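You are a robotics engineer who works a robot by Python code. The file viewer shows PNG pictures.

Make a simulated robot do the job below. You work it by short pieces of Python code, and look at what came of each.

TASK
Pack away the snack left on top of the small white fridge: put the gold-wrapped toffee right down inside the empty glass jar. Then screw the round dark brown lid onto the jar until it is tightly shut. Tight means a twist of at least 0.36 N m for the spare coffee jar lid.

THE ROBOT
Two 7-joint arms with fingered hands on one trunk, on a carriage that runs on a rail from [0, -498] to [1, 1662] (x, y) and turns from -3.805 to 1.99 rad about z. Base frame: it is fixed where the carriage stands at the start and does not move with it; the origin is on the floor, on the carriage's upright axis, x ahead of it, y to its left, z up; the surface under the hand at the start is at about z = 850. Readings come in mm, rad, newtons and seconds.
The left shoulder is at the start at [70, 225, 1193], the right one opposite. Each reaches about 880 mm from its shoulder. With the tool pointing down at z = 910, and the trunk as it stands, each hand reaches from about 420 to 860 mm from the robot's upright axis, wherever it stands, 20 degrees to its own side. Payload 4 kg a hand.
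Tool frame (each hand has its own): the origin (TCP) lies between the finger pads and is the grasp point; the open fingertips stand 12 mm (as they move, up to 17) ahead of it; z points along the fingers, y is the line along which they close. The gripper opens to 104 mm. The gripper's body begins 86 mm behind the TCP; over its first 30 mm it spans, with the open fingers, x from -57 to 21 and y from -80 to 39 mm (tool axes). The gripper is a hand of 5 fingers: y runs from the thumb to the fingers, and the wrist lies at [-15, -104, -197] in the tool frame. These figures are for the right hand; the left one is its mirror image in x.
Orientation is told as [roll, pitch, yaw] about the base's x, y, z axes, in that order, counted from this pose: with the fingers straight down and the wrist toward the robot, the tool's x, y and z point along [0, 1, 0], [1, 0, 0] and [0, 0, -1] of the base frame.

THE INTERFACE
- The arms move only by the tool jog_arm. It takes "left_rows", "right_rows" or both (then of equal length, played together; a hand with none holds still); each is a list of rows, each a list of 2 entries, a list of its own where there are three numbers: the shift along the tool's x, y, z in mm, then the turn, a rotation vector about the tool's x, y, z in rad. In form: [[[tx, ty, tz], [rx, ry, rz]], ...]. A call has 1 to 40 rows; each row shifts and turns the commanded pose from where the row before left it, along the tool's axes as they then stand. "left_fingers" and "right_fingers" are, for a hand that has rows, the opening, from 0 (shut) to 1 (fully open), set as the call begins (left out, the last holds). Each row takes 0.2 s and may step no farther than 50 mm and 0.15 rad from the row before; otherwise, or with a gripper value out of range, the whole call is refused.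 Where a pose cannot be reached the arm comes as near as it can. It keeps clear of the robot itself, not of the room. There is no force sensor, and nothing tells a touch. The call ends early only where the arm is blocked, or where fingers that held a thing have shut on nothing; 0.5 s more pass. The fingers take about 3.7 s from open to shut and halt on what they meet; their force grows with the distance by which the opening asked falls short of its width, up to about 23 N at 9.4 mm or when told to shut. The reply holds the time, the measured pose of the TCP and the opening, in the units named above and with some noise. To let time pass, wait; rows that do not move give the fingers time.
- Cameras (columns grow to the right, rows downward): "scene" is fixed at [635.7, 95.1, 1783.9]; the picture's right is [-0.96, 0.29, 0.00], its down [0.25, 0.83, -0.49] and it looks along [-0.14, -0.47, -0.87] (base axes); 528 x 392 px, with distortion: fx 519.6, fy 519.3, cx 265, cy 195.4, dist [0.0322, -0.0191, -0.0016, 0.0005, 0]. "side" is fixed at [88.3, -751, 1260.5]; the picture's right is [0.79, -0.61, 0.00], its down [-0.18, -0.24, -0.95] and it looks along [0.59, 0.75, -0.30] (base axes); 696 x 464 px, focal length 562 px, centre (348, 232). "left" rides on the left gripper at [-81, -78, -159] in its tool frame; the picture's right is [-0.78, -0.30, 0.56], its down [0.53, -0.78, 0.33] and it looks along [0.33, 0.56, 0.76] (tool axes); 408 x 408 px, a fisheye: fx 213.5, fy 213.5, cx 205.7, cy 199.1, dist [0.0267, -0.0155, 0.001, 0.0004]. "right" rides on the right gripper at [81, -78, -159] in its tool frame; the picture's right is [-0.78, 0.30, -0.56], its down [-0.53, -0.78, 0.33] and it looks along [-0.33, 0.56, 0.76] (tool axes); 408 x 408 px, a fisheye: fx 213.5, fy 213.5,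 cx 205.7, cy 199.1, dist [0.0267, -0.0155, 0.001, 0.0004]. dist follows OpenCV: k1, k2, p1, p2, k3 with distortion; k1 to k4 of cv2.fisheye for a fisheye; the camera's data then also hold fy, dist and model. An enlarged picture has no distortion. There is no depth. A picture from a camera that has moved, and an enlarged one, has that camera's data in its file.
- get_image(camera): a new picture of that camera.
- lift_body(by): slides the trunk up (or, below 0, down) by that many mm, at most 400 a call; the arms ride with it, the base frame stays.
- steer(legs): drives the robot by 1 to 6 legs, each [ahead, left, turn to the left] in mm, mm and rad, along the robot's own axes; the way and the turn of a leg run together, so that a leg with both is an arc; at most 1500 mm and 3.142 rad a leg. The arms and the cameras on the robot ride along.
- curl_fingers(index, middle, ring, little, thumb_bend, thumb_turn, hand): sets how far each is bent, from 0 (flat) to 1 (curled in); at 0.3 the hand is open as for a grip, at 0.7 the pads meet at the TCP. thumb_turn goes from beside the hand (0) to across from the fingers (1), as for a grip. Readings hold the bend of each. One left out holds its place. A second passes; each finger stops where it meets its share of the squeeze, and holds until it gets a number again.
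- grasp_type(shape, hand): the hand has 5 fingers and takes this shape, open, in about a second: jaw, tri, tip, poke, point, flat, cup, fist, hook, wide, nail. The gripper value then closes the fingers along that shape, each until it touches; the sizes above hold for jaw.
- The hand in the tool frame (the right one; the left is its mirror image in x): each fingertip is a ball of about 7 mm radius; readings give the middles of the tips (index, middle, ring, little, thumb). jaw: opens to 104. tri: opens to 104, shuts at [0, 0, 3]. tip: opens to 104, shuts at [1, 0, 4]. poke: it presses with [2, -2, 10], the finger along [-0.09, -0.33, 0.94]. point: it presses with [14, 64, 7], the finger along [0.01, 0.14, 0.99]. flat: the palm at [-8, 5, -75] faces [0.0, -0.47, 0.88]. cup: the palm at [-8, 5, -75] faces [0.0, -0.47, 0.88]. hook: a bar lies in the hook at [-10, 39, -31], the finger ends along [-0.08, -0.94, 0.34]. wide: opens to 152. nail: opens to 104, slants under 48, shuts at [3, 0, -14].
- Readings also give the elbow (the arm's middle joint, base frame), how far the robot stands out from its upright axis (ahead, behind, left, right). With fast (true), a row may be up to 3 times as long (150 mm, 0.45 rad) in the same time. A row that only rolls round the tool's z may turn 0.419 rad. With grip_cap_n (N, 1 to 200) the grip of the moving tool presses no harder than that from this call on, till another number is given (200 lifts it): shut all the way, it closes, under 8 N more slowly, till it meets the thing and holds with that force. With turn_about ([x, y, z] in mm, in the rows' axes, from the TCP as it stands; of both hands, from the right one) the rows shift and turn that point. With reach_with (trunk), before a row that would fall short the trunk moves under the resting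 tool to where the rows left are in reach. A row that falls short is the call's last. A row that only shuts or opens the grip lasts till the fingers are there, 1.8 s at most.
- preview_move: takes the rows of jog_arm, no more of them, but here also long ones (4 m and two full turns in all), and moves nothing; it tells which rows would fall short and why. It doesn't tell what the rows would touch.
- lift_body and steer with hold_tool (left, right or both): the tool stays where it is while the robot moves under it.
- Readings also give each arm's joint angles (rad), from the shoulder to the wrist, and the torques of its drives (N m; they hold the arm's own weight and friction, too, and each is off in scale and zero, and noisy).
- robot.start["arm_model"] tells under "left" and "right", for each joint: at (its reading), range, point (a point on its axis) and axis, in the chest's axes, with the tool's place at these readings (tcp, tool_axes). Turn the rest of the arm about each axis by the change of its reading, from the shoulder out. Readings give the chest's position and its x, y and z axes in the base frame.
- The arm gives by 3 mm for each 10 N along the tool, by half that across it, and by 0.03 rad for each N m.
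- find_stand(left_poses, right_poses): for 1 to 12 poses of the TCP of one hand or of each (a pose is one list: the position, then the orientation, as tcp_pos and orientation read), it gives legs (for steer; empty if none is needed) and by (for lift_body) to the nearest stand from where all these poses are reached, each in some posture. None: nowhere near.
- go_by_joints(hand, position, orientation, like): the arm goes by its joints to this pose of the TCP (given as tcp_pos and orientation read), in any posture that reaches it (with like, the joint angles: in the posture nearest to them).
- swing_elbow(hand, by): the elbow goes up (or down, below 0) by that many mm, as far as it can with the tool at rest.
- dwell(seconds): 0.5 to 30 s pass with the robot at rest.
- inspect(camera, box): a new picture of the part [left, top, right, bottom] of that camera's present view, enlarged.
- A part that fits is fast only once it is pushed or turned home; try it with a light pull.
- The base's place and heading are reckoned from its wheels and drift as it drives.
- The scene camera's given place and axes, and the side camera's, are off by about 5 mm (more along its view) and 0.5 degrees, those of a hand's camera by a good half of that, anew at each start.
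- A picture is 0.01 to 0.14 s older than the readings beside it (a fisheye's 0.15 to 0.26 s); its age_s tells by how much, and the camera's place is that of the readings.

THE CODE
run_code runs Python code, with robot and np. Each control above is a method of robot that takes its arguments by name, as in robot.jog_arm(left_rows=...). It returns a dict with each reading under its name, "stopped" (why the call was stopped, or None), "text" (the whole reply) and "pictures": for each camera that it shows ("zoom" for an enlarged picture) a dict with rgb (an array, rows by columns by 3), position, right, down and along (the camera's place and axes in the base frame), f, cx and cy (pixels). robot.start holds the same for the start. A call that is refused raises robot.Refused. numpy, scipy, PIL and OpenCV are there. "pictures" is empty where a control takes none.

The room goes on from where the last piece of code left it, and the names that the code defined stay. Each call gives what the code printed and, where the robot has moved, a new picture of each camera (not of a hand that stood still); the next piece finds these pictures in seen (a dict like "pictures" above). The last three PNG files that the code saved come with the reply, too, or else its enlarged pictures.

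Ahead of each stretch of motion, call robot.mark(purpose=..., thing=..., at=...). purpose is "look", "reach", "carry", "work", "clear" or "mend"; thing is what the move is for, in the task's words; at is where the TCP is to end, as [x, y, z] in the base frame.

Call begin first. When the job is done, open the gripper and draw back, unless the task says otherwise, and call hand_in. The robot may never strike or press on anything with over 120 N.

Request:
begin()

```text
The code runs in /workdir/runs/start0.
t: 0.0
left_tcp_pos: [629.7, 78.6, 1238.7]
left_orientation: [-0.001, 0.001, 0.0]
left_finger_gap: 103.5
left_shape: jaw
left_bend: [0.3, 0.3, 0.3, 0.3, 0.3, 0.97]
left_fingertips: [[-6.4, 58.2, 3.6], [10.5, 59.0, 4.0], [27.5, 60.4, 0.3], [43.1, 57.2, -19.0], [-0.3, -57.9, 1.9]]
left_joint angles: [1.677, 0.305, -0.948, 1.389, 0.962, -1.857, 0.829]
left_joint torques: [18.8, 1.19, 5.64, 0.11, -0.5, 0.59, 0.26]
left_elbow: [394.8, 312.9, 1239.1]
right_tcp_pos: [388.0, -347.2, 1240.5]
right_orientation: [-0.001, -0.002, 0.0]
right_finger_gap: 103.5
right_shape: jaw
right_bend: [0.3, 0.3, 0.3, 0.3, 0.3, 0.97]
right_fingertips: [[5.7, 57.6, 2.5], [-10.1, 58.6, 4.7], [-28.2, 59.5, 0.4], [-42.9, 56.8, -19.3], [0.9, -58.7, 1.8]]
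right_joint angles: [0.344, 1.932, 0.337, 2.138, 1.873, -1.401, 0.656]
right_joint torques: [4.73, 9.92, 5.02, -4.37, -0.42, 0.64, -0.04]
right_elbow: [42.7, -539.3, 1316.6]
trunk travel left (down, up): [-688.0, 252.0]
robot x, y, heading: [2.2, -2.0, -0.001]
stands out: [706.0, 228.0, 1882.0, 718.0]
chest position: [-0.1, -0.3, 1193.1]
chest axes: [[1.0, 0.0, 0.0], [0.0, 1.0, 0.0], [0.0, 0.0, 1.0]]
at 0 s; pictures: scene, right, left, side
```

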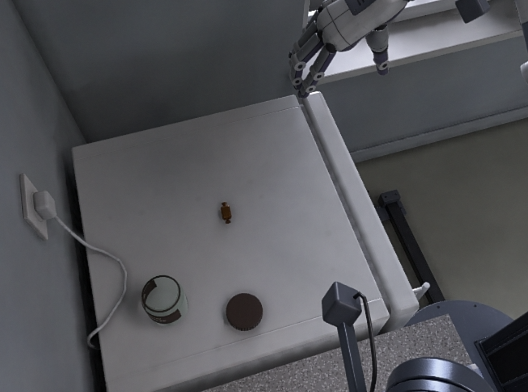

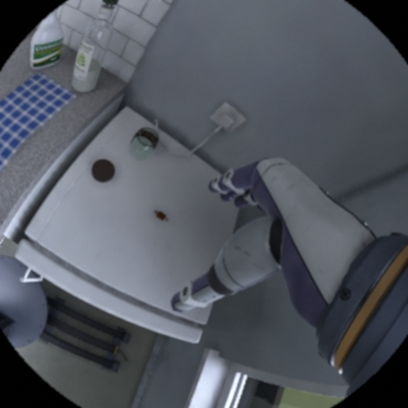

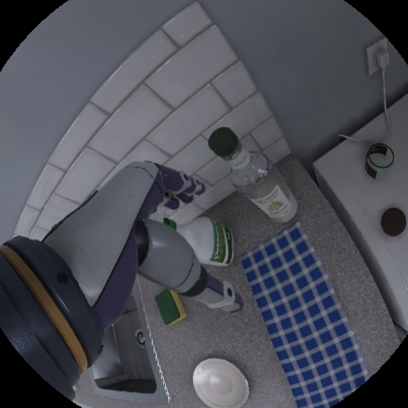

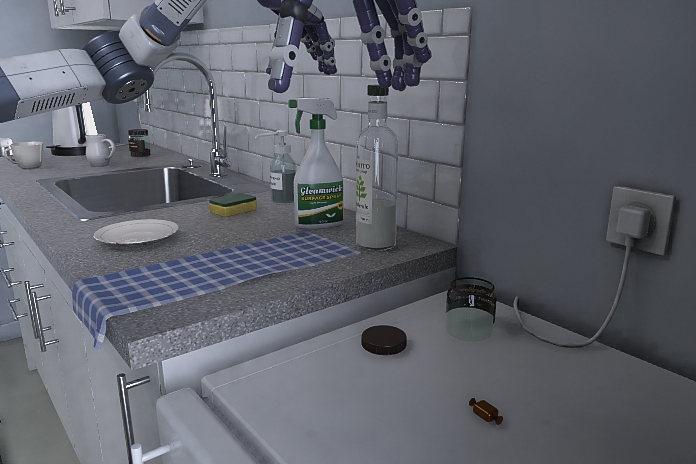

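```python
from PIL import Image
import cv2
print(robot.start.keys())
for k,v in robot.start['pictures'].items():
    print(k,{a:b for a,b in v.items() if a!='rgb'})
print(robot.start['arm_model'])
Z={}
Z['s_jar']=robot.inspect(camera='scene',box=[120,255,208,340])['pictures']['zoom']
Z['s_lid']=robot.inspect(camera='scene',box=[200,270,288,355])['pictures']['zoom']
Z['s_tof']=robot.inspect(camera='scene',box=[182,170,270,255])['pictures']['zoom']
for k,v in Z.items():
    print(k,v['rgb'].shape,{a:b for a,b in v.items() if a!='rgb'})
```

```text
dict_keys(['stopped', 'text', 't', 'left_tcp_pos', 'left_orientation', 'left_finger_gap', 'left_shape', 'left_bend', 'left_fingertips', 'left_joint angles', 'left_joint torques', 'left_elbow', 'right_tcp_pos', 'right_orientation', 'right_finger_gap', 'right_shape', 'right_bend', 'right_fingertips', 'right_joint angles', 'right_joint torques', 'right_elbow', 'trunk travel left (down, up)', 'robot x, y, heading', 'stands out', 'chest position', 'chest axes', 'pictures', 'arm_model'])
scene {'position': array([ 635.7,   95.1, 1783.9]), 'right': array([-0.9576,  0.2883,  0.    ]), 'down': array([ 0.2509,  0.8335, -0.4922]), 'along': array([-0.1419, -0.4713, -0.8705]), 'f': 519.6, 'cx': 265.0, 'cy': 195.4, 'fy': 519.3, 'dist': array([ 0.0322, -0.0191, -0.0016,  0.0005,  0.    ]), 'model': 'radial', 'age_s': 0.024}
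right {'position': array([ 308.7, -267.1, 1400.3]), 'right': array([ 0.2958, -0.7761,  0.5569]), 'down': array([-0.7767, -0.5348, -0.3327]), 'along': array([ 0.556 , -0.3342, -0.761 ]), 'f': 213.5, 'cx': 205.7, 'cy': 199.1, 'fy': 213.5, 'dist': array([ 0.0267, -0.0155,  0.001 ,  0.0004]), 'model': 'fisheye', 'age_s': 0.175}
left {'position': array([ 5.5330e+02, -1.1000e+00,  1.3984e+03]), 'right': array([-0.2971, -0.7761, -0.5563]), 'down': array([-0.7768,  0.5352, -0.3319]), 'along': array([ 0.5553,  0.3335, -0.7619]), 'f': 213.5, 'cx': 205.7, 'cy': 199.1, 'fy': 213.5, 'dist': array([ 0.0267, -0.0155,  0.001 ,  0.0004]), 'model': 'fisheye', 'age_s': 0.173}
side {'position': array([  88.3, -751. , 1260.5]), 'right': array([ 0.7896, -0.6136,  0.    ]), 'down': array([-0.1831, -0.2357, -0.9544]), 'along': array([ 0.5856,  0.7536, -0.2985]), 'f': 562.4, 'cx': 348.0, 'cy': 232.0, 'age_s': 0.043}
{'left': {'at': [1.67779, 0.30473, -0.94702, 1.38858, 0.96133, -1.85633, 0.82868], 'range': [[-1.15192, 2.96706], [-0.40143, 2.56563], [-2.56563, 2.56563], [0.03491, 2.51327], [-2.86234, 2.86234], [-2.00713, 2.00713], [-3.00197, 3.00197]], 'point': [[70.0, 155.0, 0.0], [70.0, 225.0, 0.0], [166.7, 255.6, 10.4], [396.0, 311.5, 46.8], [449.8, 247.8, 109.6], [525.6, 93.9, 243.5], [558.7, 93.9, 199.5]], 'axis': [[0.0, -1.0, 0.0], [-0.1069, 0.0, 0.9943], [-0.9485, -0.3, -0.1019], [0.261, -0.5572, -0.7883], [-0.3486, 0.7071, -0.6152], [-0.5887, -0.676, -0.4433], [-0.6016, 0.0001, 0.7988]], 'slides': [False, False, False, False, False, False, False], 'tcp': [630.0, 78.9, 46.2], 'tool_axes': [[-0.0001, 1.0, -0.0001], [1.0, 0.0001, -0.0003], [-0.0003, -0.0001, -1.0]]}, 'right': {'at': [0.34435, 1.9326, 0.3372, 2.1389, 1.87291, -1.40098, 0.65712], 'range': [[-1.15192, 2.96706], [-0.40143, 2.56563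], [-2.56563, 2.56563], [0.03491, 2.51327], [-2.86234, 2.86234], [-2.00713, 2.00713], [-3.00197, 3.00197]], 'point': [[70.0, -155.0, 0.0], [70.0, -225.0, 0.0], [57.8, -320.4, 34.0], [45.0, -540.7, 125.5], [125.7, -493.5, 171.9], [283.4, -362.6, 244.8], [316.5, -362.6, 200.9]], 'axis': [[0.0, -1.0, 0.0], [-0.9413, 0.0, -0.3377], [-0.1195, -0.9353, 0.3331], [-0.6095, 0.334, 0.719], [0.7249, 0.6019, 0.335], [0.4877, -0.7919, 0.3675], [0.6019, 0.0001, -0.7985]], 'slides': [False, False, False, False, False, False, False], 'tcp': [387.9, -347.5, 47.6], 'tool_axes': [[0.0001, 1.0, 0.0002], [1.0, -0.0001, 0.0001], [0.0001, 0.0002, -1.0]]}}
s_jar (393, 528, 3) {'position': array([ 635.7,   95.1, 1783.9]), 'right': array([-0.9576,  0.2883,  0.    ]), 'down': array([ 0.2509,  0.8335, -0.4922]), 'along': array([-0.1419, -0.4713, -0.8705]), 'f': 2402.2, 'cx': 729.9, 'cy': -275.5, 'age_s': 0.024}
s_lid (393, 528, 3) {'position': array([ 635.7,   95.1, 1783.9]), 'right': array([-0.9576,  0.2883,  0.    ]), 'down': array([ 0.2509,  0.8335, -0.4922]), 'along': array([-0.1419, -0.4713, -0.8705]), 'f': 2406.7, 'cx': 361.1, 'cy': -345.9, 'age_s': 0.024}
s_tof (393, 528, 3) {'position': array([ 635.7,   95.1, 1783.9]), 'right': array([-0.9576,  0.2883,  0.    ]), 'down': array([ 0.2509,  0.8335, -0.4922]), 'along': array([-0.1419, -0.4713, -0.8705]), 'f': 2399.9, 'cx': 443.9, 'cy': 117.2, 'age_s': 0.024}
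at 0 s; pictures: 002_zoom.png, 003_zoom.png, 004_zoom.png
```

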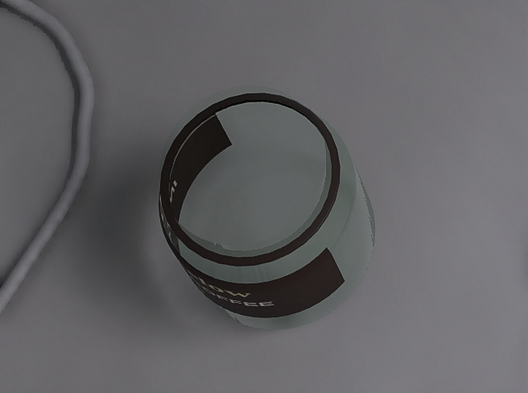

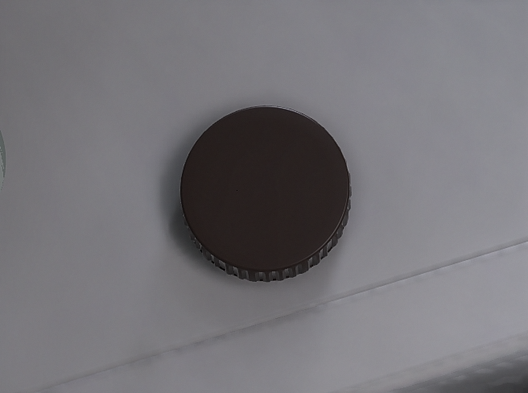

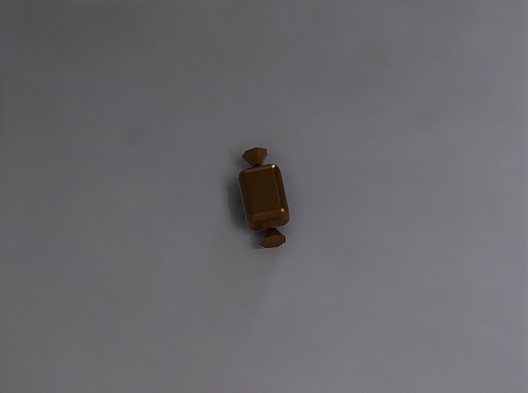

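```python
Z['d_jar']=robot.inspect(camera='side',box=[415,260,531,360])['pictures']['zoom']
Z['d_lid']=robot.inspect(camera='side',box=[326,290,442,390])['pictures']['zoom']
Z['d_tof']=robot.inspect(camera='side',box=[428,360,544,460])['pictures']['zoom']
for k,v in Z.items():
    print(k,v['rgb'].shape,{a:b for a,b in v.items() if a!='rgb'})
```

```text
s_jar (393, 528, 3) {'position': array([ 635.7,   95.1, 1783.9]), 'right': array([-0.9576,  0.2883,  0.    ]), 'down': array([ 0.2509,  0.8335, -0.4922]), 'along': array([-0.1419, -0.4713, -0.8705]), 'f': 2402.2, 'cx': 729.9, 'cy': -275.5, 'age_s': 0.024}
s_lid (393, 528, 3) {'position': array([ 635.7,   95.1, 1783.9]), 'right': array([-0.9576,  0.2883,  0.    ]), 'down': array([ 0.2509,  0.8335, -0.4922]), 'along': array([-0.1419, -0.4713, -0.8705]), 'f': 2406.7, 'cx': 361.1, 'cy': -345.9, 'age_s': 0.024}
s_tof (393, 528, 3) {'position': array([ 635.7,   95.1, 1783.9]), 'right': array([-0.9576,  0.2883,  0.    ]), 'down': array([ 0.2509,  0.8335, -0.4922]), 'along': array([-0.1419, -0.4713, -0.8705]), 'f': 2399.9, 'cx': 443.9, 'cy': 117.2, 'age_s': 0.024}
d_jar (464, 696, 3) {'position': array([  88.3, -751. , 1260.5]), 'right': array([ 0.7896, -0.6136,  0.    ]), 'down': array([-0.1831, -0.2357, -0.9544]), 'along': array([ 0.5856,  0.7536, -0.2985]), 'f': 2609.4, 'cx': -232.0, 'cy': -129.9, 'age_s': 0.043}
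d_lid (464, 696, 3) {'position': array([  88.3, -751. , 1260.5]), 'right': array([ 0.7896, -0.6136,  0.    ]), 'down': array([-0.1831, -0.2357, -0.9544]), 'along': array([ 0.5856,  0.7536, -0.2985]), 'f': 2609.4, 'cx': 181.0, 'cy': -269.1, 'age_s': 0.043}
d_tof (464, 696, 3) {'position': array([  88.3, -751. , 1260.5]), 'right': array([ 0.7896, -0.6136,  0.    ]), 'down': array([-0.1831, -0.2357, -0.9544]), 'along': array([ 0.5856,  0.7536, -0.2985]), 'f': 2609.4, 'cx': -292.3, 'cy': -593.9, 'age_s': 0.043}
at 0 s; pictures: 005_zoom.png, 006_zoom.png, 007_zoom.png
```

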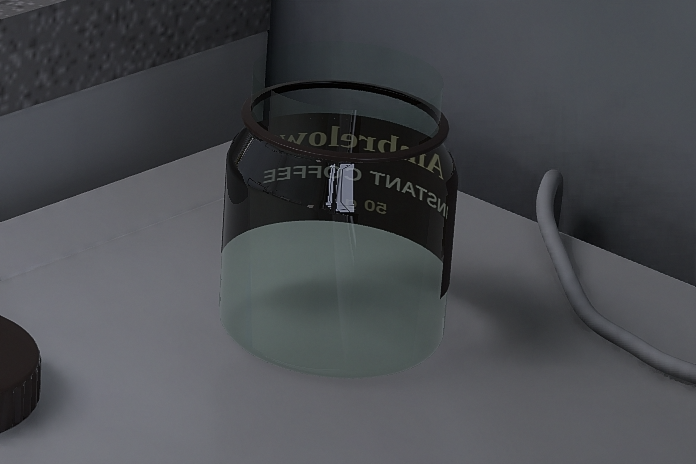

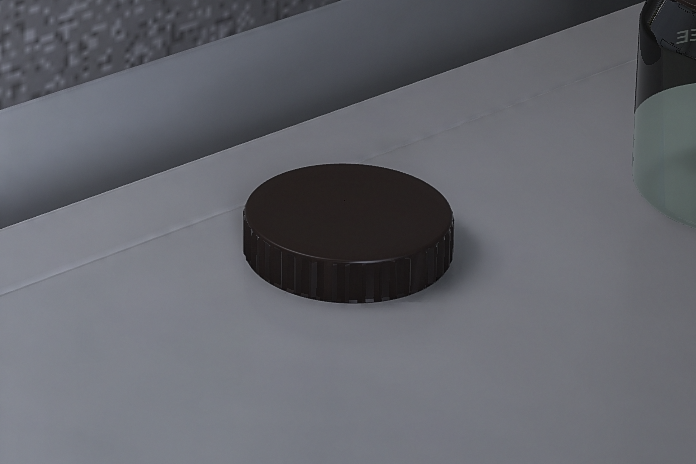

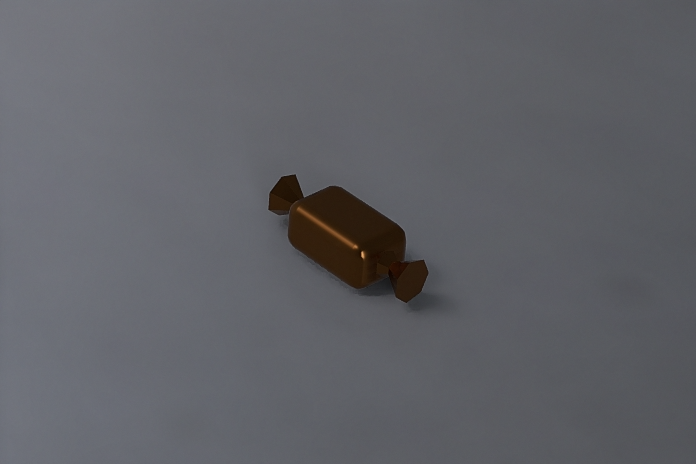

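```python
from scipy.spatial.transform import Rotation as Rot
from scipy.optimize import least_squares
np.set_printoptions(precision=3,suppress=True,linewidth=150)
def camR(c): return np.array([c['right'],c['down'],c['along']],float)
def ray(c,u,v):
    K=np.array([[c['f'],0,c['cx']],[0,c.get('fy',c['f']),c['cy']],[0,0,1]],float)
    p=np.array([[[u,v]]],float)
    if c.get('model')=='fisheye': q=cv2.fisheye.undistortPoints(p,K,np.array(c['dist'],float))[0,0]
    elif 'dist' in c: q=cv2.undistortPoints(p,K,np.array(c['dist'],float))[0,0]
    else: q=np.array([(u-c['cx'])/c['f'],(v-c['cy'])/c['f']])
    d=camR(c).T@np.array([q[0],q[1],1]); return np.array(c['position'],float),d/np.linalg.norm(d)
def proj(c,P):
    P=np.atleast_2d(np.array(P,float)); X=(P-c['position'])@camR(c).T
    K=np.array([[c['f'],0,c['cx']],[0,c.get('fy',c['f']),c['cy']],[0,0,1]],float)
    if c.get('model')=='fisheye': return cv2.fisheye.projectPoints(X[None],np.zeros(3),np.zeros(3),K,np.array(c['dist'],float))[0][0]
    d=np.array(c.get('dist',np.zeros(5)),float)
    return cv2.projectPoints(X,np.zeros(3),np.zeros(3),K,d)[0][:,0]
def tri(rs):
    A=np.zeros((3,3));b=np.zeros(3)
    for o,d in rs:
        M=np.eye(3)-np.outer(d,d);A+=M;b+=M@o
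    p=np.linalg.solve(A,b)
    return p,[float(np.linalg.norm(np.cross(p-o,d))) for o,d in rs]
def onz(c,u,v,z):
    o,d=ray(c,u,v);return o+d*(z-o[2])/d[2]
print('lid top',tri([ray(Z['s_lid'],265,188.5),ray(Z['d_lid'],348.5,212)]))
print('ring',tri([ray(Z['s_jar'],252,179),ray(Z['d_jar'],346,120)]))
print('toffee top',tri([ray(Z['s_tof'],262.5,191),ray(Z['d_tof'],346,219)]))
print('toffee end',tri([ray(Z['s_tof'],255,155),ray(Z['d_tof'],411,281)]))
def bright(im,g=0.55): return (255*(im/255.)**g).astype(np.uint8)
Image.fromarray(np.clip((Z['d_jar']['rgb'].astype(float)-25)*3,0,255).astype(np.uint8)).resize((1392,928)).save('a.png')
Image.fromarray(np.clip((Z['s_jar']['rgb'].astype(float)-45)*3,0,255).astype(np.uint8)).resize((1056,786)).save('b.png')
```

```text
lid top (array([ 592.335, -186.548,  861.867]), [2.2629872663867636, 2.262987266386766])
ring (array([ 723.702, -238.128,  924.828]), [3.258869006275829, 3.2588690062756465])
toffee top (array([ 572.216, -393.873,  859.711]), [1.463384950610954, 1.4633849506109744])
toffee end (array([ 570.723, -415.581,  853.981]), [1.8819927250462998, 1.8819927250463402])
at 0 s; pictures: a.png, b.png
```

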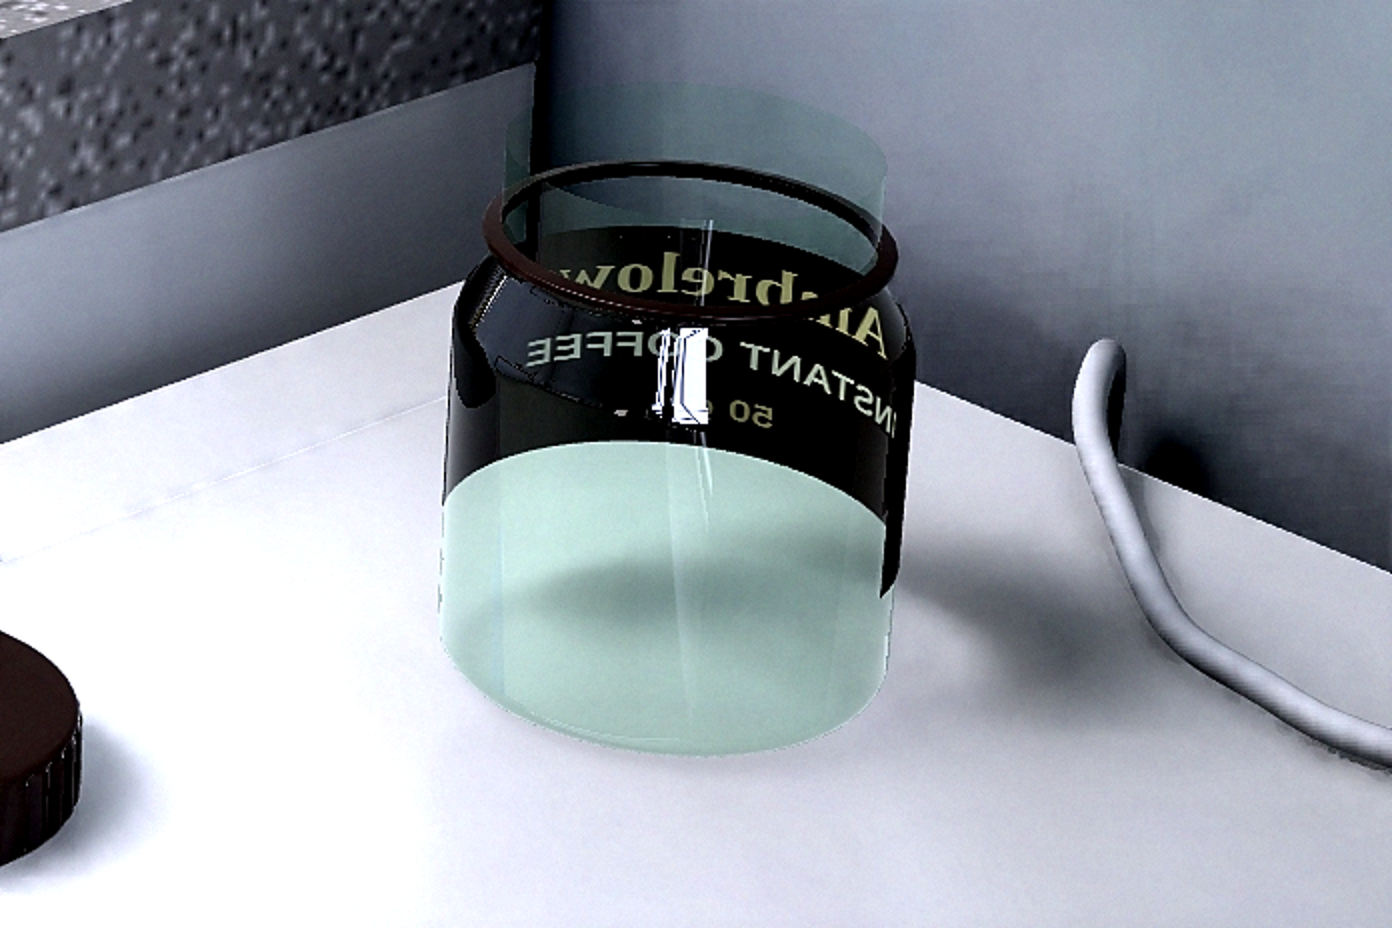

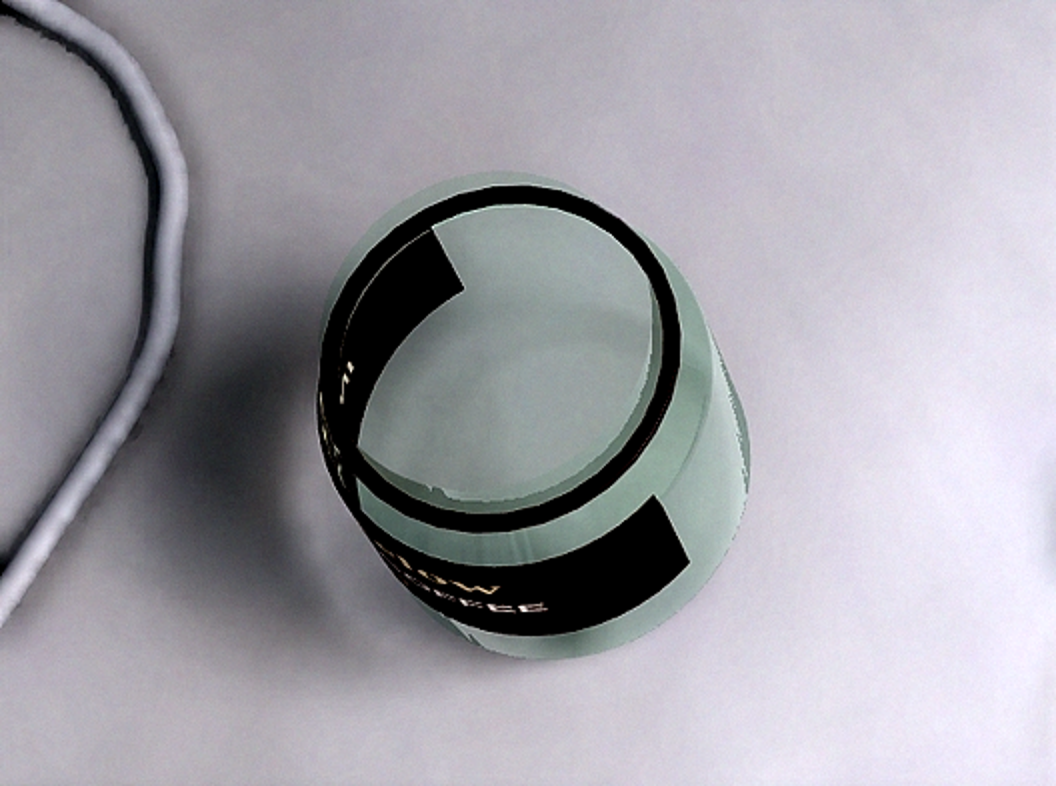

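```python
Z['r0']=robot.inspect(camera='right',box=[75,115,195,235])['pictures']['zoom']
Z['l0']=robot.inspect(camera='left',box=[298,130,408,240])['pictures']['zoom']
Z['d_hands']=robot.inspect(camera='side',box=[255,0,435,120])['pictures']['zoom']
for k in ['r0','l0','d_hands']:
    v=Z[k];print(k,v['rgb'].shape,{a:b for a,b in v.items() if a!='rgb'})
```

```text
r0 (408, 408, 3) {'position': array([ 308.7, -267.1, 1400.3]), 'right': array([ 0.296, -0.776,  0.557]), 'down': array([-0.777, -0.535, -0.333]), 'along': array([ 0.556, -0.334, -0.761]), 'f': 593.1, 'cx': 437.8, 'cy': 287.6, 'age_s': 0.175}
l0 (408, 408, 3) {'position': array([ 553.3,   -1.1, 1398.4]), 'right': array([-0.297, -0.776, -0.556]), 'down': array([-0.777,  0.535, -0.332]), 'along': array([ 0.555,  0.334, -0.762]), 'f': 416.8, 'cx': -191.8, 'cy': 247.9, 'age_s': 0.173}
d_hands (464, 696, 3) {'position': array([  88.3, -751. , 1260.5]), 'right': array([ 0.79 , -0.614,  0.   ]), 'down': array([-0.183, -0.236, -0.954]), 'along': array([ 0.586,  0.754, -0.298]), 'f': 2174.5, 'cx': 359.6, 'cy': 897.1, 'age_s': 0.043}
at 0 s; pictures: 008_zoom.png, 009_zoom.png, 010_zoom.png
```

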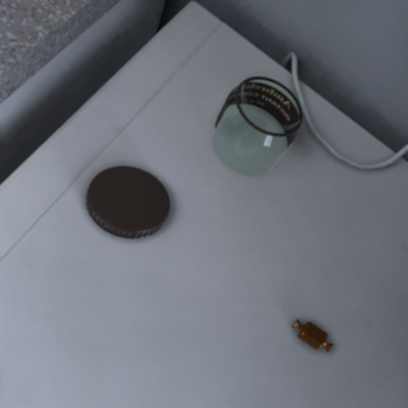

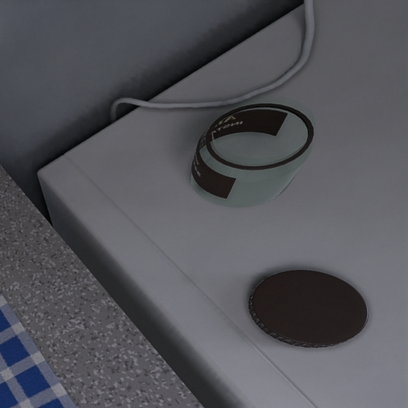

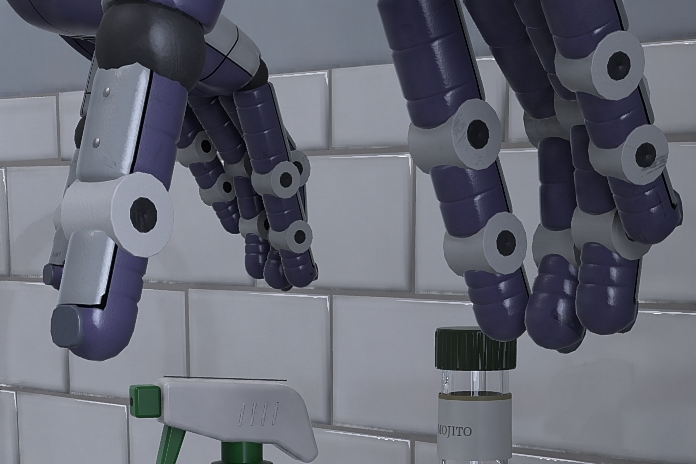

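```python
S=robot.start['pictures']
print('lid top',tri([ray(Z['s_lid'],265,188.5),ray(Z['d_lid'],348.5,212),ray(Z['r0'],128,198.5),ray(Z['l0'],310,307)]))
print('lid top hands',tri([ray(Z['r0'],128,198.5),ray(Z['l0'],310,307)]))
print('ring',tri([ray(Z['s_jar'],252,179),ray(Z['d_jar'],346,120),ray(Z['r0'],270,106),ray(Z['l0'],259.5,136.5)]))
print('ring hands',tri([ray(Z['r0'],270,106),ray(Z['l0'],259.5,136.5)]))
print('toffee top',tri([ray(Z['s_tof'],262.5,191),ray(Z['d_tof'],346,219),ray(Z['r0'],314,333)]))
# obstacles
print('bottle cap',tri([ray(S['side'],378,86),ray(S['left'],222,141)]))
print('bottle base',tri([ray(S['side'],376,243),ray(S['left'],283,207),ray(S['right'],84,83)]))
print('counter back corner',tri([ray(S['side'],456,247),ray(S['left'],293,152),ray(S['right'],126,85)]))
print('counter front corner',onz(S['side'],128,341,940))
print('fridge back-left corner',tri([ray(Z['r0'],192,2),ray(Z['l0'],38,172)]))
for u,v in [(73,147),(297,96),(390,318),(320,92),(419,305),(106,388)]: print('fridge',onz(S['scene'],u,v,848))
print('plug',tri([ray(S['side'],630,222),ray(S['scene'],49,204),ray(S['right'],227,123)]))
for u,v in [(124,285),(92,345),(100,250)]: print('cord',onz(S['scene'],u,v,852))
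print('counter edge',onz(S['scene'],215,389,940),onz(S['scene'],450,315,940))
```

```text
lid top (array([ 588.534, -188.01 ,  863.18 ]), [3.788523645866975, 4.180723521458165, 2.891185060532841, 4.66358533314738])
lid top hands (array([ 583.686, -187.667,  870.5  ]), [1.1490970931761106, 1.149097093175945])
ring (array([ 720.628, -239.626,  925.921]), [4.2128032975697325, 4.053288873154298, 1.123156049087875, 4.466211786294647])
ring hands (array([ 714.74 , -238.727,  932.763]), [0.4569401350368608, 0.4569401350369683])
toffee top (array([ 571.149, -394.485,  859.295]), [1.3756789140138113, 2.151255559951108, 1.758653188151027])
bottle cap (array([ 758.615,   30.294, 1207.645]), [3.9735823433543236, 3.9735823433542423])
bottle base (array([758.069,  29.776, 918.479]), [4.366549695712001, 3.3228755193138215, 4.822846008684565])
counter back corner (array([873.8  , -68.629, 910.119]), [5.606989787113581, 2.7406173204173063, 7.726926241045828])
counter front corner [ 248.218 -122.597  940.   ]
fridge back-left corner (array([ 842.763, -105.231,  850.482]), [0.20410257098893325, 0.20410257098868545])
fridge [ 848.215 -647.535  848.   ]
fridge [ 335.999 -643.452  848.   ]
fridge [ 339.269 -100.148  848.   ]
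fridge [ 281.056 -639.282  848.   ]
fridge [ 278.453 -107.336  848.   ]
fridge [ 851.373 -128.299  848.   ]
plug (array([ 856.125, -399.044, 1038.572]), [2.416997343652278, 4.220640768616111, 2.94363154128137])
cord [ 792.407 -300.706  852.   ]
cord [ 863.856 -206.575  852.   ]
cord [ 825.452 -384.97   852.   ]
counter edge [670.424 -56.282 940.   ] [272.241 -57.53  940.   ]
at 0 s; pictures: none, as the robot has not moved
```

```python
AM=robot.start['arm_model']
R0=np.array([[0,1,0],[1,0,0],[0,0,-1]],float).T
def o2R(o): return Rot.from_euler('xyz',o).as_matrix()@R0
def R2o(R): return Rot.from_matrix(R@R0.T).as_euler('xyz')
def rod(a,t):
    K=np.array([[0,-a[2],a[1]],[a[2],0,-a[0]],[-a[1],a[0],0]]);return np.eye(3)+np.sin(t)*K+(1-np.cos(t))*K@K
AMn={h:{k:np.array(v,float) for k,v in AM[h].items()} for h in AM}
for h in AMn: AMn[h]['axis']/=np.linalg.norm(AMn[h]['axis'],axis=1)[:,None]
def fk(h,q,chest):
    m=AMn[h];R=rod([0,0,1],chest[3]);t=np.array(chest[:3],float);P=[];A=[]
    for i in range(7):
        P.append(R@m['point'][i]+t);A.append(R@m['axis'][i])
        Ri=rod(m['axis'][i],q[i]-m['at'][i]);t=t+R@(m['point'][i]-Ri@m['point'][i]);R=R@Ri
    return R@m['tcp']+t,R@m['tool_axes'].T,np.array(P),np.array(A)
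def jac(h,q,chest):
    p,R,P,A=fk(h,q,chest);return p,R,np.vstack([np.cross(A,p-P).T,A.T])
def ik(h,p,R,q0,chest,it=60,ns=0.15):
    m=AMn[h];lo,hi=m['range'].T;mid=(lo+hi)/2;hw=(hi-lo)/2;q=np.array(q0,float)
    W=np.array([1/300]*3+[1]*3)
    for k in range(it):
        pp,RR,J=jac(h,q,chest);e=np.r_[p-pp,Rot.from_matrix(R@RR.T).as_rotvec()]*W;J=J*W[:,None]
        Ji=J.T@np.linalg.inv(J@J.T+1e-4*np.eye(6))
        g=-((q-mid)/hw)**5*(ns if k<it-6 else 0)
        dq=Ji@e+(np.eye(7)-Ji@J)@g
        n=np.abs(dq).max()
        if n>0.3:dq*=0.3/n
        q=np.clip(q+dq,lo+0.03,hi-0.03)
    pp,RR,P,A=fk(h,q,chest)
    return q,np.linalg.norm(p-pp)+300*np.linalg.norm(Rot.from_matrix(R@RR.T).as_rotvec()),np.minimum(q-lo,hi-q).min(),P
for u,v in [(355,163),(527,124)]: print('right wall',onz(S['scene'],u,v,0))
print('sill',tri([ray(S['scene'],306,81),ray(S['right'],204,348)]))
JAR=np.array([721,-239.5])
import time
t0=time.time()
for h,stands in [('left',[(-240,0),(-240,-0.4),(-120,-0.5),(-350,-0.3),(-100,-0.8),(0,-0.8)]),('right',[(0,0),(-240,0),(-240,0.4),(-350,0.5),(-120,0.3)])]:
  for (by,hd) in stands:
    for cz in [1193,1330]:
        ch=[0,by,cz,hd];res={}
        for sgn in (1,-1):
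            q=AMn[h]['at']
            for yaw in range(0,200,20):
                q,e,mg,P=ik(h,np.r_[JAR,945],o2R([0,0,np.radians(sgn*yaw)]),q,ch,it=30)
                if e>2:break
                res[sgn*yaw]=round(mg,2)
        print(h,by,hd,cz,' '.join(f'{k}:{res[k]}' for k in sorted(res)))
print(time.time()-t0)
```

```text
right wall [ -50.641 -910.259    0.   ]
right wall [-817.922 -882.694   -0.   ]
sill (array([ 251.061, -786.83 ,  708.492]), [7.318016595845483, 7.318016595845894])
left -240 0 1193 -80:0.18 -60:0.53 -40:0.6 -20:0.59 0:0.53 20:0.44 40:0.29
left -240 0 1330 -60:0.4 -40:0.51 -20:0.52 0:0.46 20:0.34 40:0.14
left -240 -0.4 1193 -120:0.34 -100:0.57 -80:0.79 -60:0.95 -40:0.96 -20:0.81 0:0.59 20:0.41 40:0.28 60:0.2 80:0.14 100:0.06
left -240 -0.4 1330 -100:0.65 -80:0.95 -60:1.16 -40:1.17 -20:1.04 0:0.81 20:0.58 40:0.39 60:0.25 80:0.19
left -120 -0.5 1193 -120:0.41 -100:0.65 -80:0.86 -60:0.97 -40:0.92 -20:0.75 0:0.52 20:0.37 40:0.25 60:0.18 80:0.11
left -120 -0.5 1330 -100:0.59 -80:0.91 -60:1.06 -40:1.07 -20:0.96 0:0.74 20:0.53 40:0.38 60:0.29
left -350 -0.3 1193 -120:0.23 -100:0.47 -80:0.69 -60:0.89 -40:0.97 -20:0.88 0:0.68 20:0.49 40:0.32 60:0.22 80:0.17 100:0.1
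left -350 -0.3 1330 -100:0.48 -80:0.85 -60:1.09 -40:1.22 -20:1.11 0:0.92 20:0.68 40:0.47 60:0.3 80:0.2 100:0.17
left -100 -0.8 1193 -160:0.07 -140:0.27 -120:0.49 -100:0.74 -80:0.96 -60:0.95 -40:0.85 -20:0.75 0:0.49 20:0.3 40:0.19 60:0.14 80:0.1 100:0.05
left -100 -0.8 1330 -140:0.3 -120:0.61 -100:0.9 -80:1.19 -60:1.1 -40:1.0 -20:0.96 0:0.71 20:0.48 40:0.3 60:0.19 80:0.13 100:0.12
left 0 -0.8 1193 -120:0.5 -100:0.75 -80:0.94 -60:1.0 -40:0.9 -20:0.7 0:0.46 20:0.31 40:0.21 60:0.15 80:0.08
left 0 -0.8 1330 -120:0.18 -100:0.75 -80:1.01 -60:1.18 -40:1.13 -20:0.91 0:0.68 20:0.48 40:0.34 60:0.29
right 0 0 1193 
right 0 0 1330 
right -240 0 1193 
right -240 0 1330 
right -240 0.4 1193 0:0.03 20:0.07 40:0.06
right -240 0.4 1330 
right -350 0.5 1193 
right -350 0.5 1330 
right -120 0.3 1193 -20:0.06 0:0.11 20:0.13 40:0.05
right -120 0.3 1330 
1.3661301136016846
at 0 s; pictures: none, as the robot has not moved
```

```python
ZT=849
a=onz(Z['s_tof'],254.5,152,855);b=onz(Z['s_tof'],273,242,855);print('tof ends scene',a,b,np.degrees(np.arctan2(*(b-a)[1::-1])),np.linalg.norm(b-a))
a=onz(Z['d_tof'],411,281,855);b=onz(Z['d_tof'],284,194,855);print('tof ends side',a,b,np.degrees(np.arctan2(*(b-a)[1::-1])),np.linalg.norm(b-a))
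print('tof width',np.linalg.norm(onz(Z['s_tof'],241.5,200,856)-onz(Z['s_tof'],286.5,193,856)))
def circ(c,r,n=90):
    t=np.linspace(0,2*np.pi,n);return np.c_[c[0]+r*np.cos(t),c[1]+r*np.sin(t),np.full(n,c[2])]
def ext(c,C,r):
    p=proj(c,circ(C,r,720));return np.r_[p.min(0),p.max(0)]
# side-only geometry with the top at ZT
f=lambda x:np.r_[ext(Z['d_lid'],[x[0],x[1],x[3]],x[2])[:3]-[243.5,162.5,454.5],ext(Z['d_lid'],[x[0],x[1],ZT],x[2])[3]-303]
print('lid',least_squares(f,[590,-187,34,863]).x)
f=lambda x:np.r_[ext(Z['d_jar'],[x[0],x[1],x[3]],x[2])-[242,80.5,449.5,160.5],ext(Z['d_jar'],[x[0],x[1],ZT+1],x[4])[[0,2,3]]-[219.5,444,378.5],ext(Z['d_jar'],[x[0],x[1],x[6]],x[5])[[0,1,2]]-[252.5,41,443.5]]
print('jar x y rring zring rbody rneck ztop',least_squares(f,[721,-239,34,925,38,32,940]).x)
def holdR(phi,tau):
    phi,tau=np.radians([phi,tau]);z=np.array([np.cos(phi)*np.cos(tau),np.sin(phi)*np.cos(tau),-np.sin(tau)])
    y=np.array([np.sin(phi),-np.cos(phi),0]);return np.array([np.cross(y,z),y,z]).T
qs=np.array([1.5,0.5,-0.9,1.3,0.9,-1.4,0.7])
for (by,hd) in [(-240,-0.15),(-200,-0.25),(-260,-0.25),(-320,-0.15),(-150,-0.33),(-200,-0.33),(-100,-0.4)]:
  for cz in [1193]:
    ch=[0,by,cz,hd];print('stand',by,hd,cz)
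    q,e,mg,P=ik('right',np.array([571,-394,865]),o2R([0,0,0]),qs,ch);print(' tof',q,round(e,1),round(mg,2),P[3])
    q,e,mg,P=ik('right',np.r_[JAR,935],o2R([0,0,0.15]),q,ch);print(' rel',q,round(e,1),round(mg,2),P[3])
    for phi in (55,75):
        q2,e,mg,P=ik('right',np.r_[JAR,898],holdR(phi,18),q,ch);print(' hold',phi,q2,round(e,1),round(mg,2),P[3])
    res={};h='left'
    for sgn in (1,-1):
        q=AMn[h]['at']
        for yaw in range(0,200,15):
            q,e,mg,P=ik(h,np.r_[JAR,945],o2R([0,0,np.radians(sgn*yaw)]),q,ch,it=30)
            if e>2:break
            res[sgn*yaw]=round(mg,2)
    print(' left',' '.join(f'{k}:{res[k]}' for k in sorted(res)))
    for yaw in (-30,0,30,45):
        q,e,mg,P=ik('left',np.array([589,-188,867]),o2R([0,0,np.radians(yaw)]),qs,ch);print(' lid',yaw,round(e,1),round(mg,2),end=';')
    print()
```

```text
tof ends scene [ 569.35  -415.018  855.   ] [ 572.819 -369.805  855.   ] 85.61349843549752 45.34612264626623
tof ends side [ 571.509 -417.164  855.   ] [ 575.375 -372.984  855.   ] 84.99893556677475 44.34870382913757
tof width 19.796149415137027
lid [ 593.725 -188.455   33.814  863.12 ]
jar x y rring zring rbody rneck ztop [ 727.408 -238.594   33.498  925.334   37.184   30.623  940.998]
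stand -240 -0.15 1193
 tof [ 1.04   0.526 -1.277  1.746  0.578 -1.301  1.036] 0.0 0.71 [ 274.357 -665.078 1044.3  ]
 rel [ 1.352 -0.099 -1.32   0.818  0.843 -1.085  0.67 ] 0.0 0.3 [ 369.337 -469.831 1124.852]
 hold 55 [ 0.59  -0.035 -0.659  1.211 -0.132 -0.43   1.848] 0.0 0.37 [ 239.001 -479.447  919.828]
 hold 75 [ 0.907  0.188 -1.123  1.029  1.261 -0.152  0.977] 0.0 0.59 [ 296.951 -558.74   992.081]
 left -90:0.54 -75:0.74 -60:0.82 -45:0.86 -30:0.86 -15:0.8 0:0.65 15:0.53 30:0.42 45:0.34 60:0.27 75:0.24
 lid -30 0.0 0.68; lid 0 0.0 0.57; lid 30 0.0 0.3; lid 45 0.0 0.22;
stand -200 -0.25 1193
 tof [ 1.045  0.474 -1.259  1.667  0.616 -1.24   0.91 ] 0.0 0.77 [ 241.767 -636.832 1042.287]
 rel [ 1.365 -0.181 -1.322  0.71   0.905 -1.028  0.545] 0.0 0.22 [ 346.938 -438.084 1130.11 ]
 hold 55 [ 0.653 -0.043 -0.731  1.133  0.021 -0.369  1.76 ] 0.0 0.36 [ 230.29  -462.309  932.748]
 hold 75 [ 0.854  0.047 -0.891  0.898  1.584 -0.329  0.403] 0.0 0.45 [ 268.714 -501.288  978.832]
 left -105:0.32 -90:0.67 -75:0.82 -60:0.91 -45:0.94 -30:0.89 -15:0.77 0:0.61 15:0.49 30:0.39 45:0.31 60:0.24 75:0.2
 lid -30 0.0 0.63; lid 0 0.0 0.52; lid 30 0.0 0.27; lid 45 0.0 0.2;
stand -260 -0.25 1193
 tof [ 1.081  0.346 -1.329  1.636  0.576 -1.293  1.017] 0.0 0.71 [ 269.43  -661.253 1043.604]
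 rel [ 1.398 -0.371 -1.356  0.473  0.938 -0.977  0.536] 7.6 0.03 [ 343.613 -433.797 1144.088]
 hold 55 [ 0.664 -0.163 -0.765  1.048 -0.206 -0.38   1.943] 0.0 0.24 [ 239.339 -482.164  939.512]
 hold 75 [ 0.925 -0.025 -1.094  0.843  1.561 -0.187  0.578] 0.0 0.38 [ 286.671 -538.435  995.96 ]
 left -105:0.46 -90:0.63 -75:0.79 -60:0.91 -45:0.96 -30:0.91 -15:0.79 0:0.62 15:0.5 30:0.39 45:0.31 60:0.25 75:0.19 90:0.13
 lid -30 0.0 0.58; lid 0 0.0 0.55; lid 30 0.0 0.29; lid 45 0.0 0.21;
stand -320 -0.15 1193
 tof [ 1.096  0.336 -1.368  1.67   0.543 -1.368  1.16 ] 0.0 0.64 [ 311.449 -689.258 1046.856]
 rel [ 1.403 -0.371 -1.363  0.455  0.894 -1.002  0.637] 11.9 0.03 [ 359.435 -458.628 1145.337]
 hold 55 [ 0.634 -0.193 -0.723  1.059 -0.411 -0.441  2.093] 0.0 0.21 [ 253.241 -506.597  935.081]
 hold 75 [ 0.898 -0.001 -1.092  0.917  0.784 -0.157  1.364] 0.0 0.4 [ 306.96  -575.634  988.344]
 left -90:0.57 -75:0.73 -60:0.87 -45:0.94 -30:0.93 -15:0.83 0:0.68 15:0.55 30:0.43 45:0.34 60:0.27 75:0.21 90:0.16
 lid -30 0.0 0.64; lid 0 0.0 0.58; lid 30 0.0 0.35; lid 45 0.0 0.24;
stand -150 -0.33 1193
 tof [ 1.047  0.457 -1.228  1.587  0.673 -1.173  0.766] 0.0 0.83 [ 210.181 -600.568 1042.093]
 rel [ 1.372 -0.217 -1.306  0.628  0.968 -0.985  0.407] 0.0 0.18 [ 328.23  -403.    1133.277]
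 hold 55 [ 0.72  -0.02  -0.798  1.065  0.251 -0.306  1.614] 0.0 0.38 [ 222.055 -441.462  946.848]
 hold 75 [ 0.866 -0.042 -0.733  0.755  1.676 -0.484  0.14 ] 0.0 0.36 [ 255.89  -446.189  984.634]
 left -105:0.43 -90:0.71 -75:0.85 -60:0.93 -45:0.95 -30:0.88 -15:0.74 0:0.58 15:0.46 30:0.37 45:0.29 60:0.23 75:0.17
 lid -30 0.0 0.63; lid 0 0.0 0.48; lid 30 0.0 0.24; lid 45 0.0 0.2;
stand -200 -0.33 1193
 tof [ 1.07   0.365 -1.285  1.587  0.626 -1.219  0.868] 0.0 0.77 [ 231.726 -626.454 1042.159]
 rel [ 1.394 -0.363 -1.335  0.474  0.983 -0.954  0.42 ] 0.0 0.04 [ 328.78  -403.765 1143.073]
 hold 55 [ 0.71  -0.119 -0.809  1.023  0.038 -0.321  1.775] 0.0 0.28 [ 228.284 -458.026  947.39 ]
 hold 75 [ 0.883 -0.096 -0.849  0.745  1.681 -0.382  0.21 ] 0.0 0.31 [ 263.019 -477.824  989.255]
 left -105:0.51 -90:0.69 -75:0.84 -60:0.94 -45:0.96 -30:0.89 -15:0.75 0:0.58 15:0.46 30:0.36 45:0.29 60:0.23 75:0.17 90:0.13
 lid -30 0.0 0.57; lid 0 0.0 0.51; lid 30 0.0 0.25; lid 45 0.0 0.19;
stand -100 -0.4 1193
 tof [ 1.055  0.436 -1.198  1.491  0.741 -1.111  0.615] 0.0 0.84 [ 184.145 -559.736 1043.536]
 rel [ 1.384 -0.265 -1.277  0.504  1.043 -0.942  0.237] 0.0 0.14 [ 312.211 -359.683 1138.752]
 hold 55 [ 0.805  0.004 -0.893  0.975  0.564 -0.233  1.413] 0.0 0.41 [ 216.303 -420.198  966.37 ]
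 hold 75 [ 0.934 -0.127 -0.591  0.544  1.734 -0.626 -0.082] 0.0 0.27 [ 255.824 -393.587 1006.652]
 left -105:0.43 -90:0.74 -75:0.87 -60:0.92 -45:0.94 -30:0.86 -15:0.72 0:0.56 15:0.45 30:0.35 45:0.28 60:0.23
 lid -30 0.0 0.66; lid 0 0.0 0.44; lid 30 0.0 0.23; lid 45 0.0 0.2;
at 0 s; pictures: none, as the robot has not moved
```

```python
robot.mark(purpose='reach',thing='gold-wrapped toffee',at=[571,-394,866])
r=robot.steer(legs=[[24,-178,-0.27]])
print(r['text'])
```

```text
t: 2.2
left_tcp_pos: [628.7, -268.8, 1239.2]
left_orientation: [-0.003, 0.0, -0.272]
left_finger_gap: 103.5
left_shape: jaw
left_bend: [0.3, 0.3, 0.3, 0.3, 0.3, 0.97]
left_fingertips: [[-6.4, 58.2, 3.6], [10.5, 59.0, 4.0], [27.5, 60.4, 0.3], [43.1, 57.2, -19.0], [-0.3, -57.9, 1.9]]
left_joint angles: [1.677, 0.305, -0.948, 1.388, 0.962, -1.857, 0.829]
left_joint torques: [18.68, 1.24, 5.86, 0.07, -0.43, 0.63, 0.25]
left_elbow: [466.2, 15.9, 1240.5]
right_tcp_pos: [280.9, -615.6, 1239.9]
right_orientation: [0.001, -0.001, -0.27]
right_finger_gap: 103.5
right_shape: jaw
right_bend: [0.3, 0.3, 0.3, 0.3, 0.3, 0.97]
right_fingertips: [[5.7, 57.6, 2.5], [-10.1, 58.6, 4.7], [-28.2, 59.5, 0.4], [-42.9, 56.8, -19.3], [0.9, -58.7, 1.8]]
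right_joint angles: [0.344, 1.932, 0.337, 2.138, 1.873, -1.401, 0.656]
right_joint torques: [4.72, 10.14, 4.89, -4.59, -0.41, 0.62, -0.1]
right_elbow: [-100.4, -710.7, 1318.5]
trunk travel left (down, up): [-688.0, 252.0]
robot x, y, heading: [-0.8, -177.1, -0.271]
stands out: [706.0, 671.0, 2020.0, 618.0]
chest position: [0.1, -177.6, 1192.5]
chest axes: [[0.9637, -0.2669, 0.0001], [0.2669, 0.9637, -0.0012], [0.0002, 0.0012, 1.0]]
at 2 s; pictures: scene, right, left, side
```

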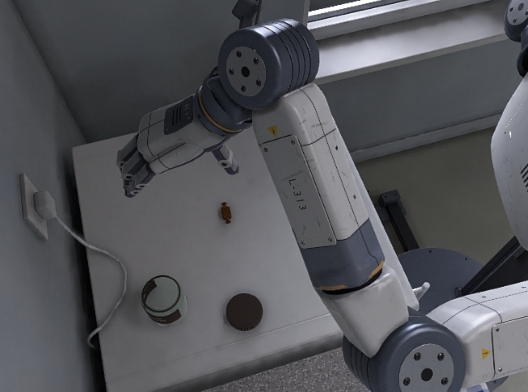

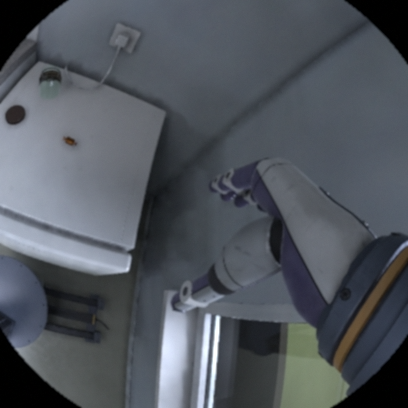

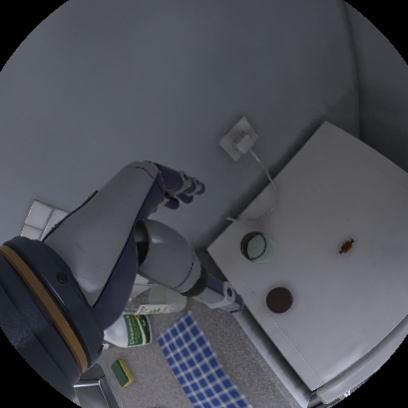

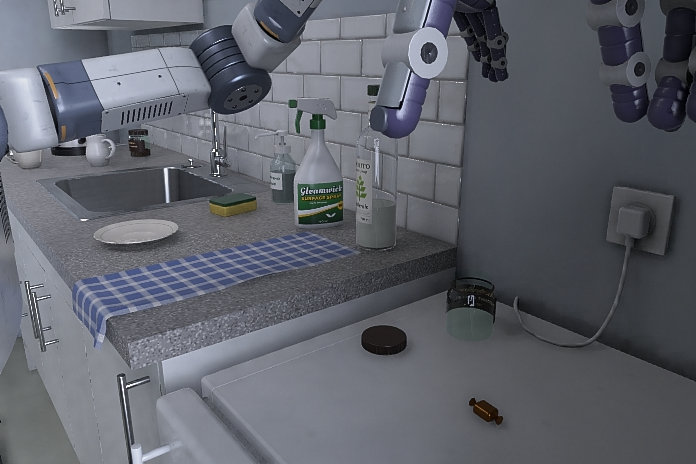

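```python
Z['l1_jar']=robot.inspect(camera='left',box=[222,212,292,282])['pictures']['zoom']
Z['l1_lid']=robot.inspect(camera='left',box=[244,265,314,335])['pictures']['zoom']
Z['l1_tof']=robot.inspect(camera='left',box=[311,211,381,281])['pictures']['zoom']
P1=dict(seen)
for k,P in [('l1_jar',[721,-239.5,925.5]),('l1_lid',[589,-188,863]),('l1_tof',[571,-394.5,860])]: print(k,proj(Z[k],P))
```

```text
l1_jar [[165.701 168.04 ]]
l1_lid [[173.234 165.405]]
l1_tof [[163.4   173.958]]
at 2 s; pictures: 013_zoom.png, 014_zoom.png, 015_zoom.png
```

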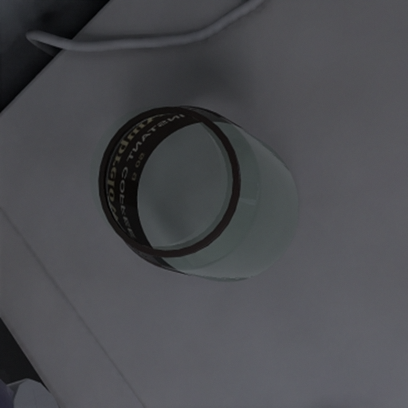

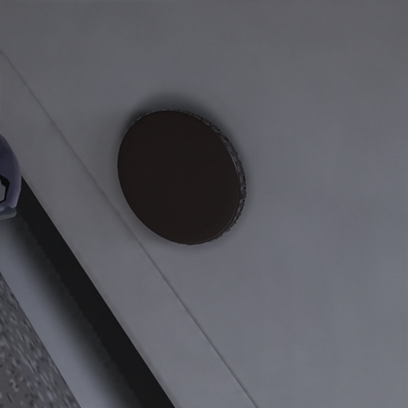

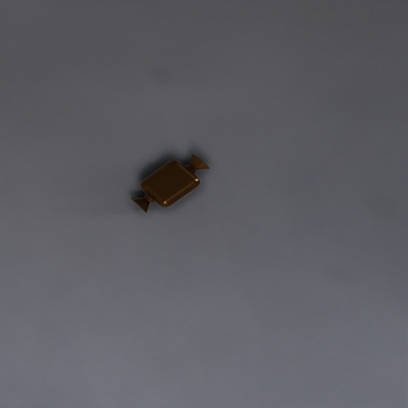

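```python
from scipy.spatial.transform import Slerp
from scipy.interpolate import PchipInterpolator
last=r
CMD={h:[np.array(r[h+'_tcp_pos'],float),o2R([0,0,-0.271])] for h in ('left','right')}
def meas(h,rr=None):
    rr=rr or last;return np.array(rr[h+'_tcp_pos'],float),o2R(rr[h+'_orientation'])
def path(h,pts,R1=None,n=None,step=35,astep=0.11,ease=True,start=None):
    p0,Ra=start or CMD[h];R1=Ra if R1 is None else R1
    P=np.vstack([p0,np.atleast_2d(np.array(pts,float))]);s=np.r_[0,np.cumsum(np.linalg.norm(np.diff(P,axis=0),axis=1)+1e-6)]
    f=PchipInterpolator(s/s[-1],P);rv=Rot.from_matrix(R1@Ra.T).as_rotvec()
    n=n or max(1,int(np.ceil(max(s[-1]/step,np.linalg.norm(rv)/astep))))
    u=np.arange(1,n+1)/n
    if ease:u=0.5*u+0.5*(3*u**2-2*u**3)
    return [(f(x),Rot.from_rotvec(rv*x).as_matrix()@Ra) for x in u]
def rows(h,poses):
    p,R=CMD[h];out=[]
    for p1,R1 in poses:
        out.append([(R.T@(p1-p)).tolist(),Rot.from_matrix(R.T@R1).as_rotvec().tolist()]);p,R=p1,R1
    return out
def show(rr,hs=('left','right')):
    print('t',rr['t'],'stopped',rr['stopped'])
    for h in hs:
        print(h,rr[h+'_tcp_pos'],rr[h+'_orientation'],'cmd',CMD[h][0],R2o(CMD[h][1]),'gap',rr[h+'_finger_gap'],'bend',rr[h+'_bend'])
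        print('  tips',rr[h+'_fingertips']);print('  q',rr[h+'_joint angles'],'tau',rr[h+'_joint torques'],'elbow',rr[h+'_elbow'])
    print('chest',rr['chest position'])
def go(left=None,right=None,lf=None,rf=None,quiet=False,**kw):
    global last
    n=max(len(left or []),len(right or []));a={};hs=[]
    for h,ps,f in (('left',left,lf),('right',right,rf)):
        if ps:
            ps=list(ps)+[ps[-1]]*(n-len(ps));a[h+'_rows']=rows(h,ps);hs.append(h)
            if f is not None:a[h+'_fingers']=f
    rr=robot.jog_arm(**a,**kw);last=rr
    for h,ps in (('left',left),('right',right)):
        if ps:CMD[h]=[np.array(ps[-1][0]),ps[-1][1]]
    if rr['stopped']:print(rr['text'])
    if not quiet:show(rr,hs)
    return rr
def pv(left=None,right=None):
    n=max(len(left or []),len(right or []));a={}
    for h,ps in (('left',left),('right',right)):
        if ps:a[h+'_rows']=rows(h,list(ps)+[ps[-1]]*(n-len(ps)))
    rr=robot.preview_move(**a);print(rr['text']);return rr
def Y(deg): return o2R([0,0,np.radians(deg)])
A=lambda *x:np.array(x,float)
pv(left=[(A(587,-189,925),Y(0)),(A(587,-189,866),Y(0)),(A(560,-75,975),Y(0)),(A(721,-239,965),Y(35)),(A(721,-239,945),Y(35))]+[(A(721,-239,945),Y(y)) for y in range(20,-121,-15)])
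robot.mark(purpose='reach',thing='round dark brown lid',at=[587,-189,867])
last=robot.grasp_type(shape='tri',hand='left')
r=go(left=path('left',[587,-189,920],Y(0)))
```

```text
left hand would fall short: row 15 (row 15: the arm is stretched; short by 1.0 mm and 0.122 rad; no clear posture reaches the last pose from here; it does with the tool turned by [0.175, -0.489, 0.0] rad about the base axes; with reach_with the robot looks for a place from which the rows are in reach)
left fingertips at the last pose, as now bent (base frame): [[691.0, -291.0, 942.0], [706.0, -299.0, 941.0], [721.0, -307.0, 945.0], [735.0, -311.0, 964.0], [745.0, -187.0, 943.0]]
t 5.6 stopped None
left [585.8, -195.0, 920.4] [-0.002, -0.002, -0.004] cmd [ 587. -189.  920.] [0. 0. 0.] gap 102.0 bend [0.31, 0.3, 0.95, 0.96, 0.3, 0.97]
  tips [[-8.3, 57.6, 3.1], [9.3, 58.8, 4.2], [25.1, -7.2, -55.2], [36.0, -9.4, -62.0], [-0.7, -60.4, 1.4]]
  q [1.112, 0.646, -1.239, 1.918, 0.599, -1.625, 1.381] tau [15.07, 2.78, 6.74, 1.65, -0.64, 0.24, 0.23] elbow [425.6, 135.5, 1073.5]
chest [-1.5, -178.8, 1191.7]
at 6 s; pictures: scene, left, side
```

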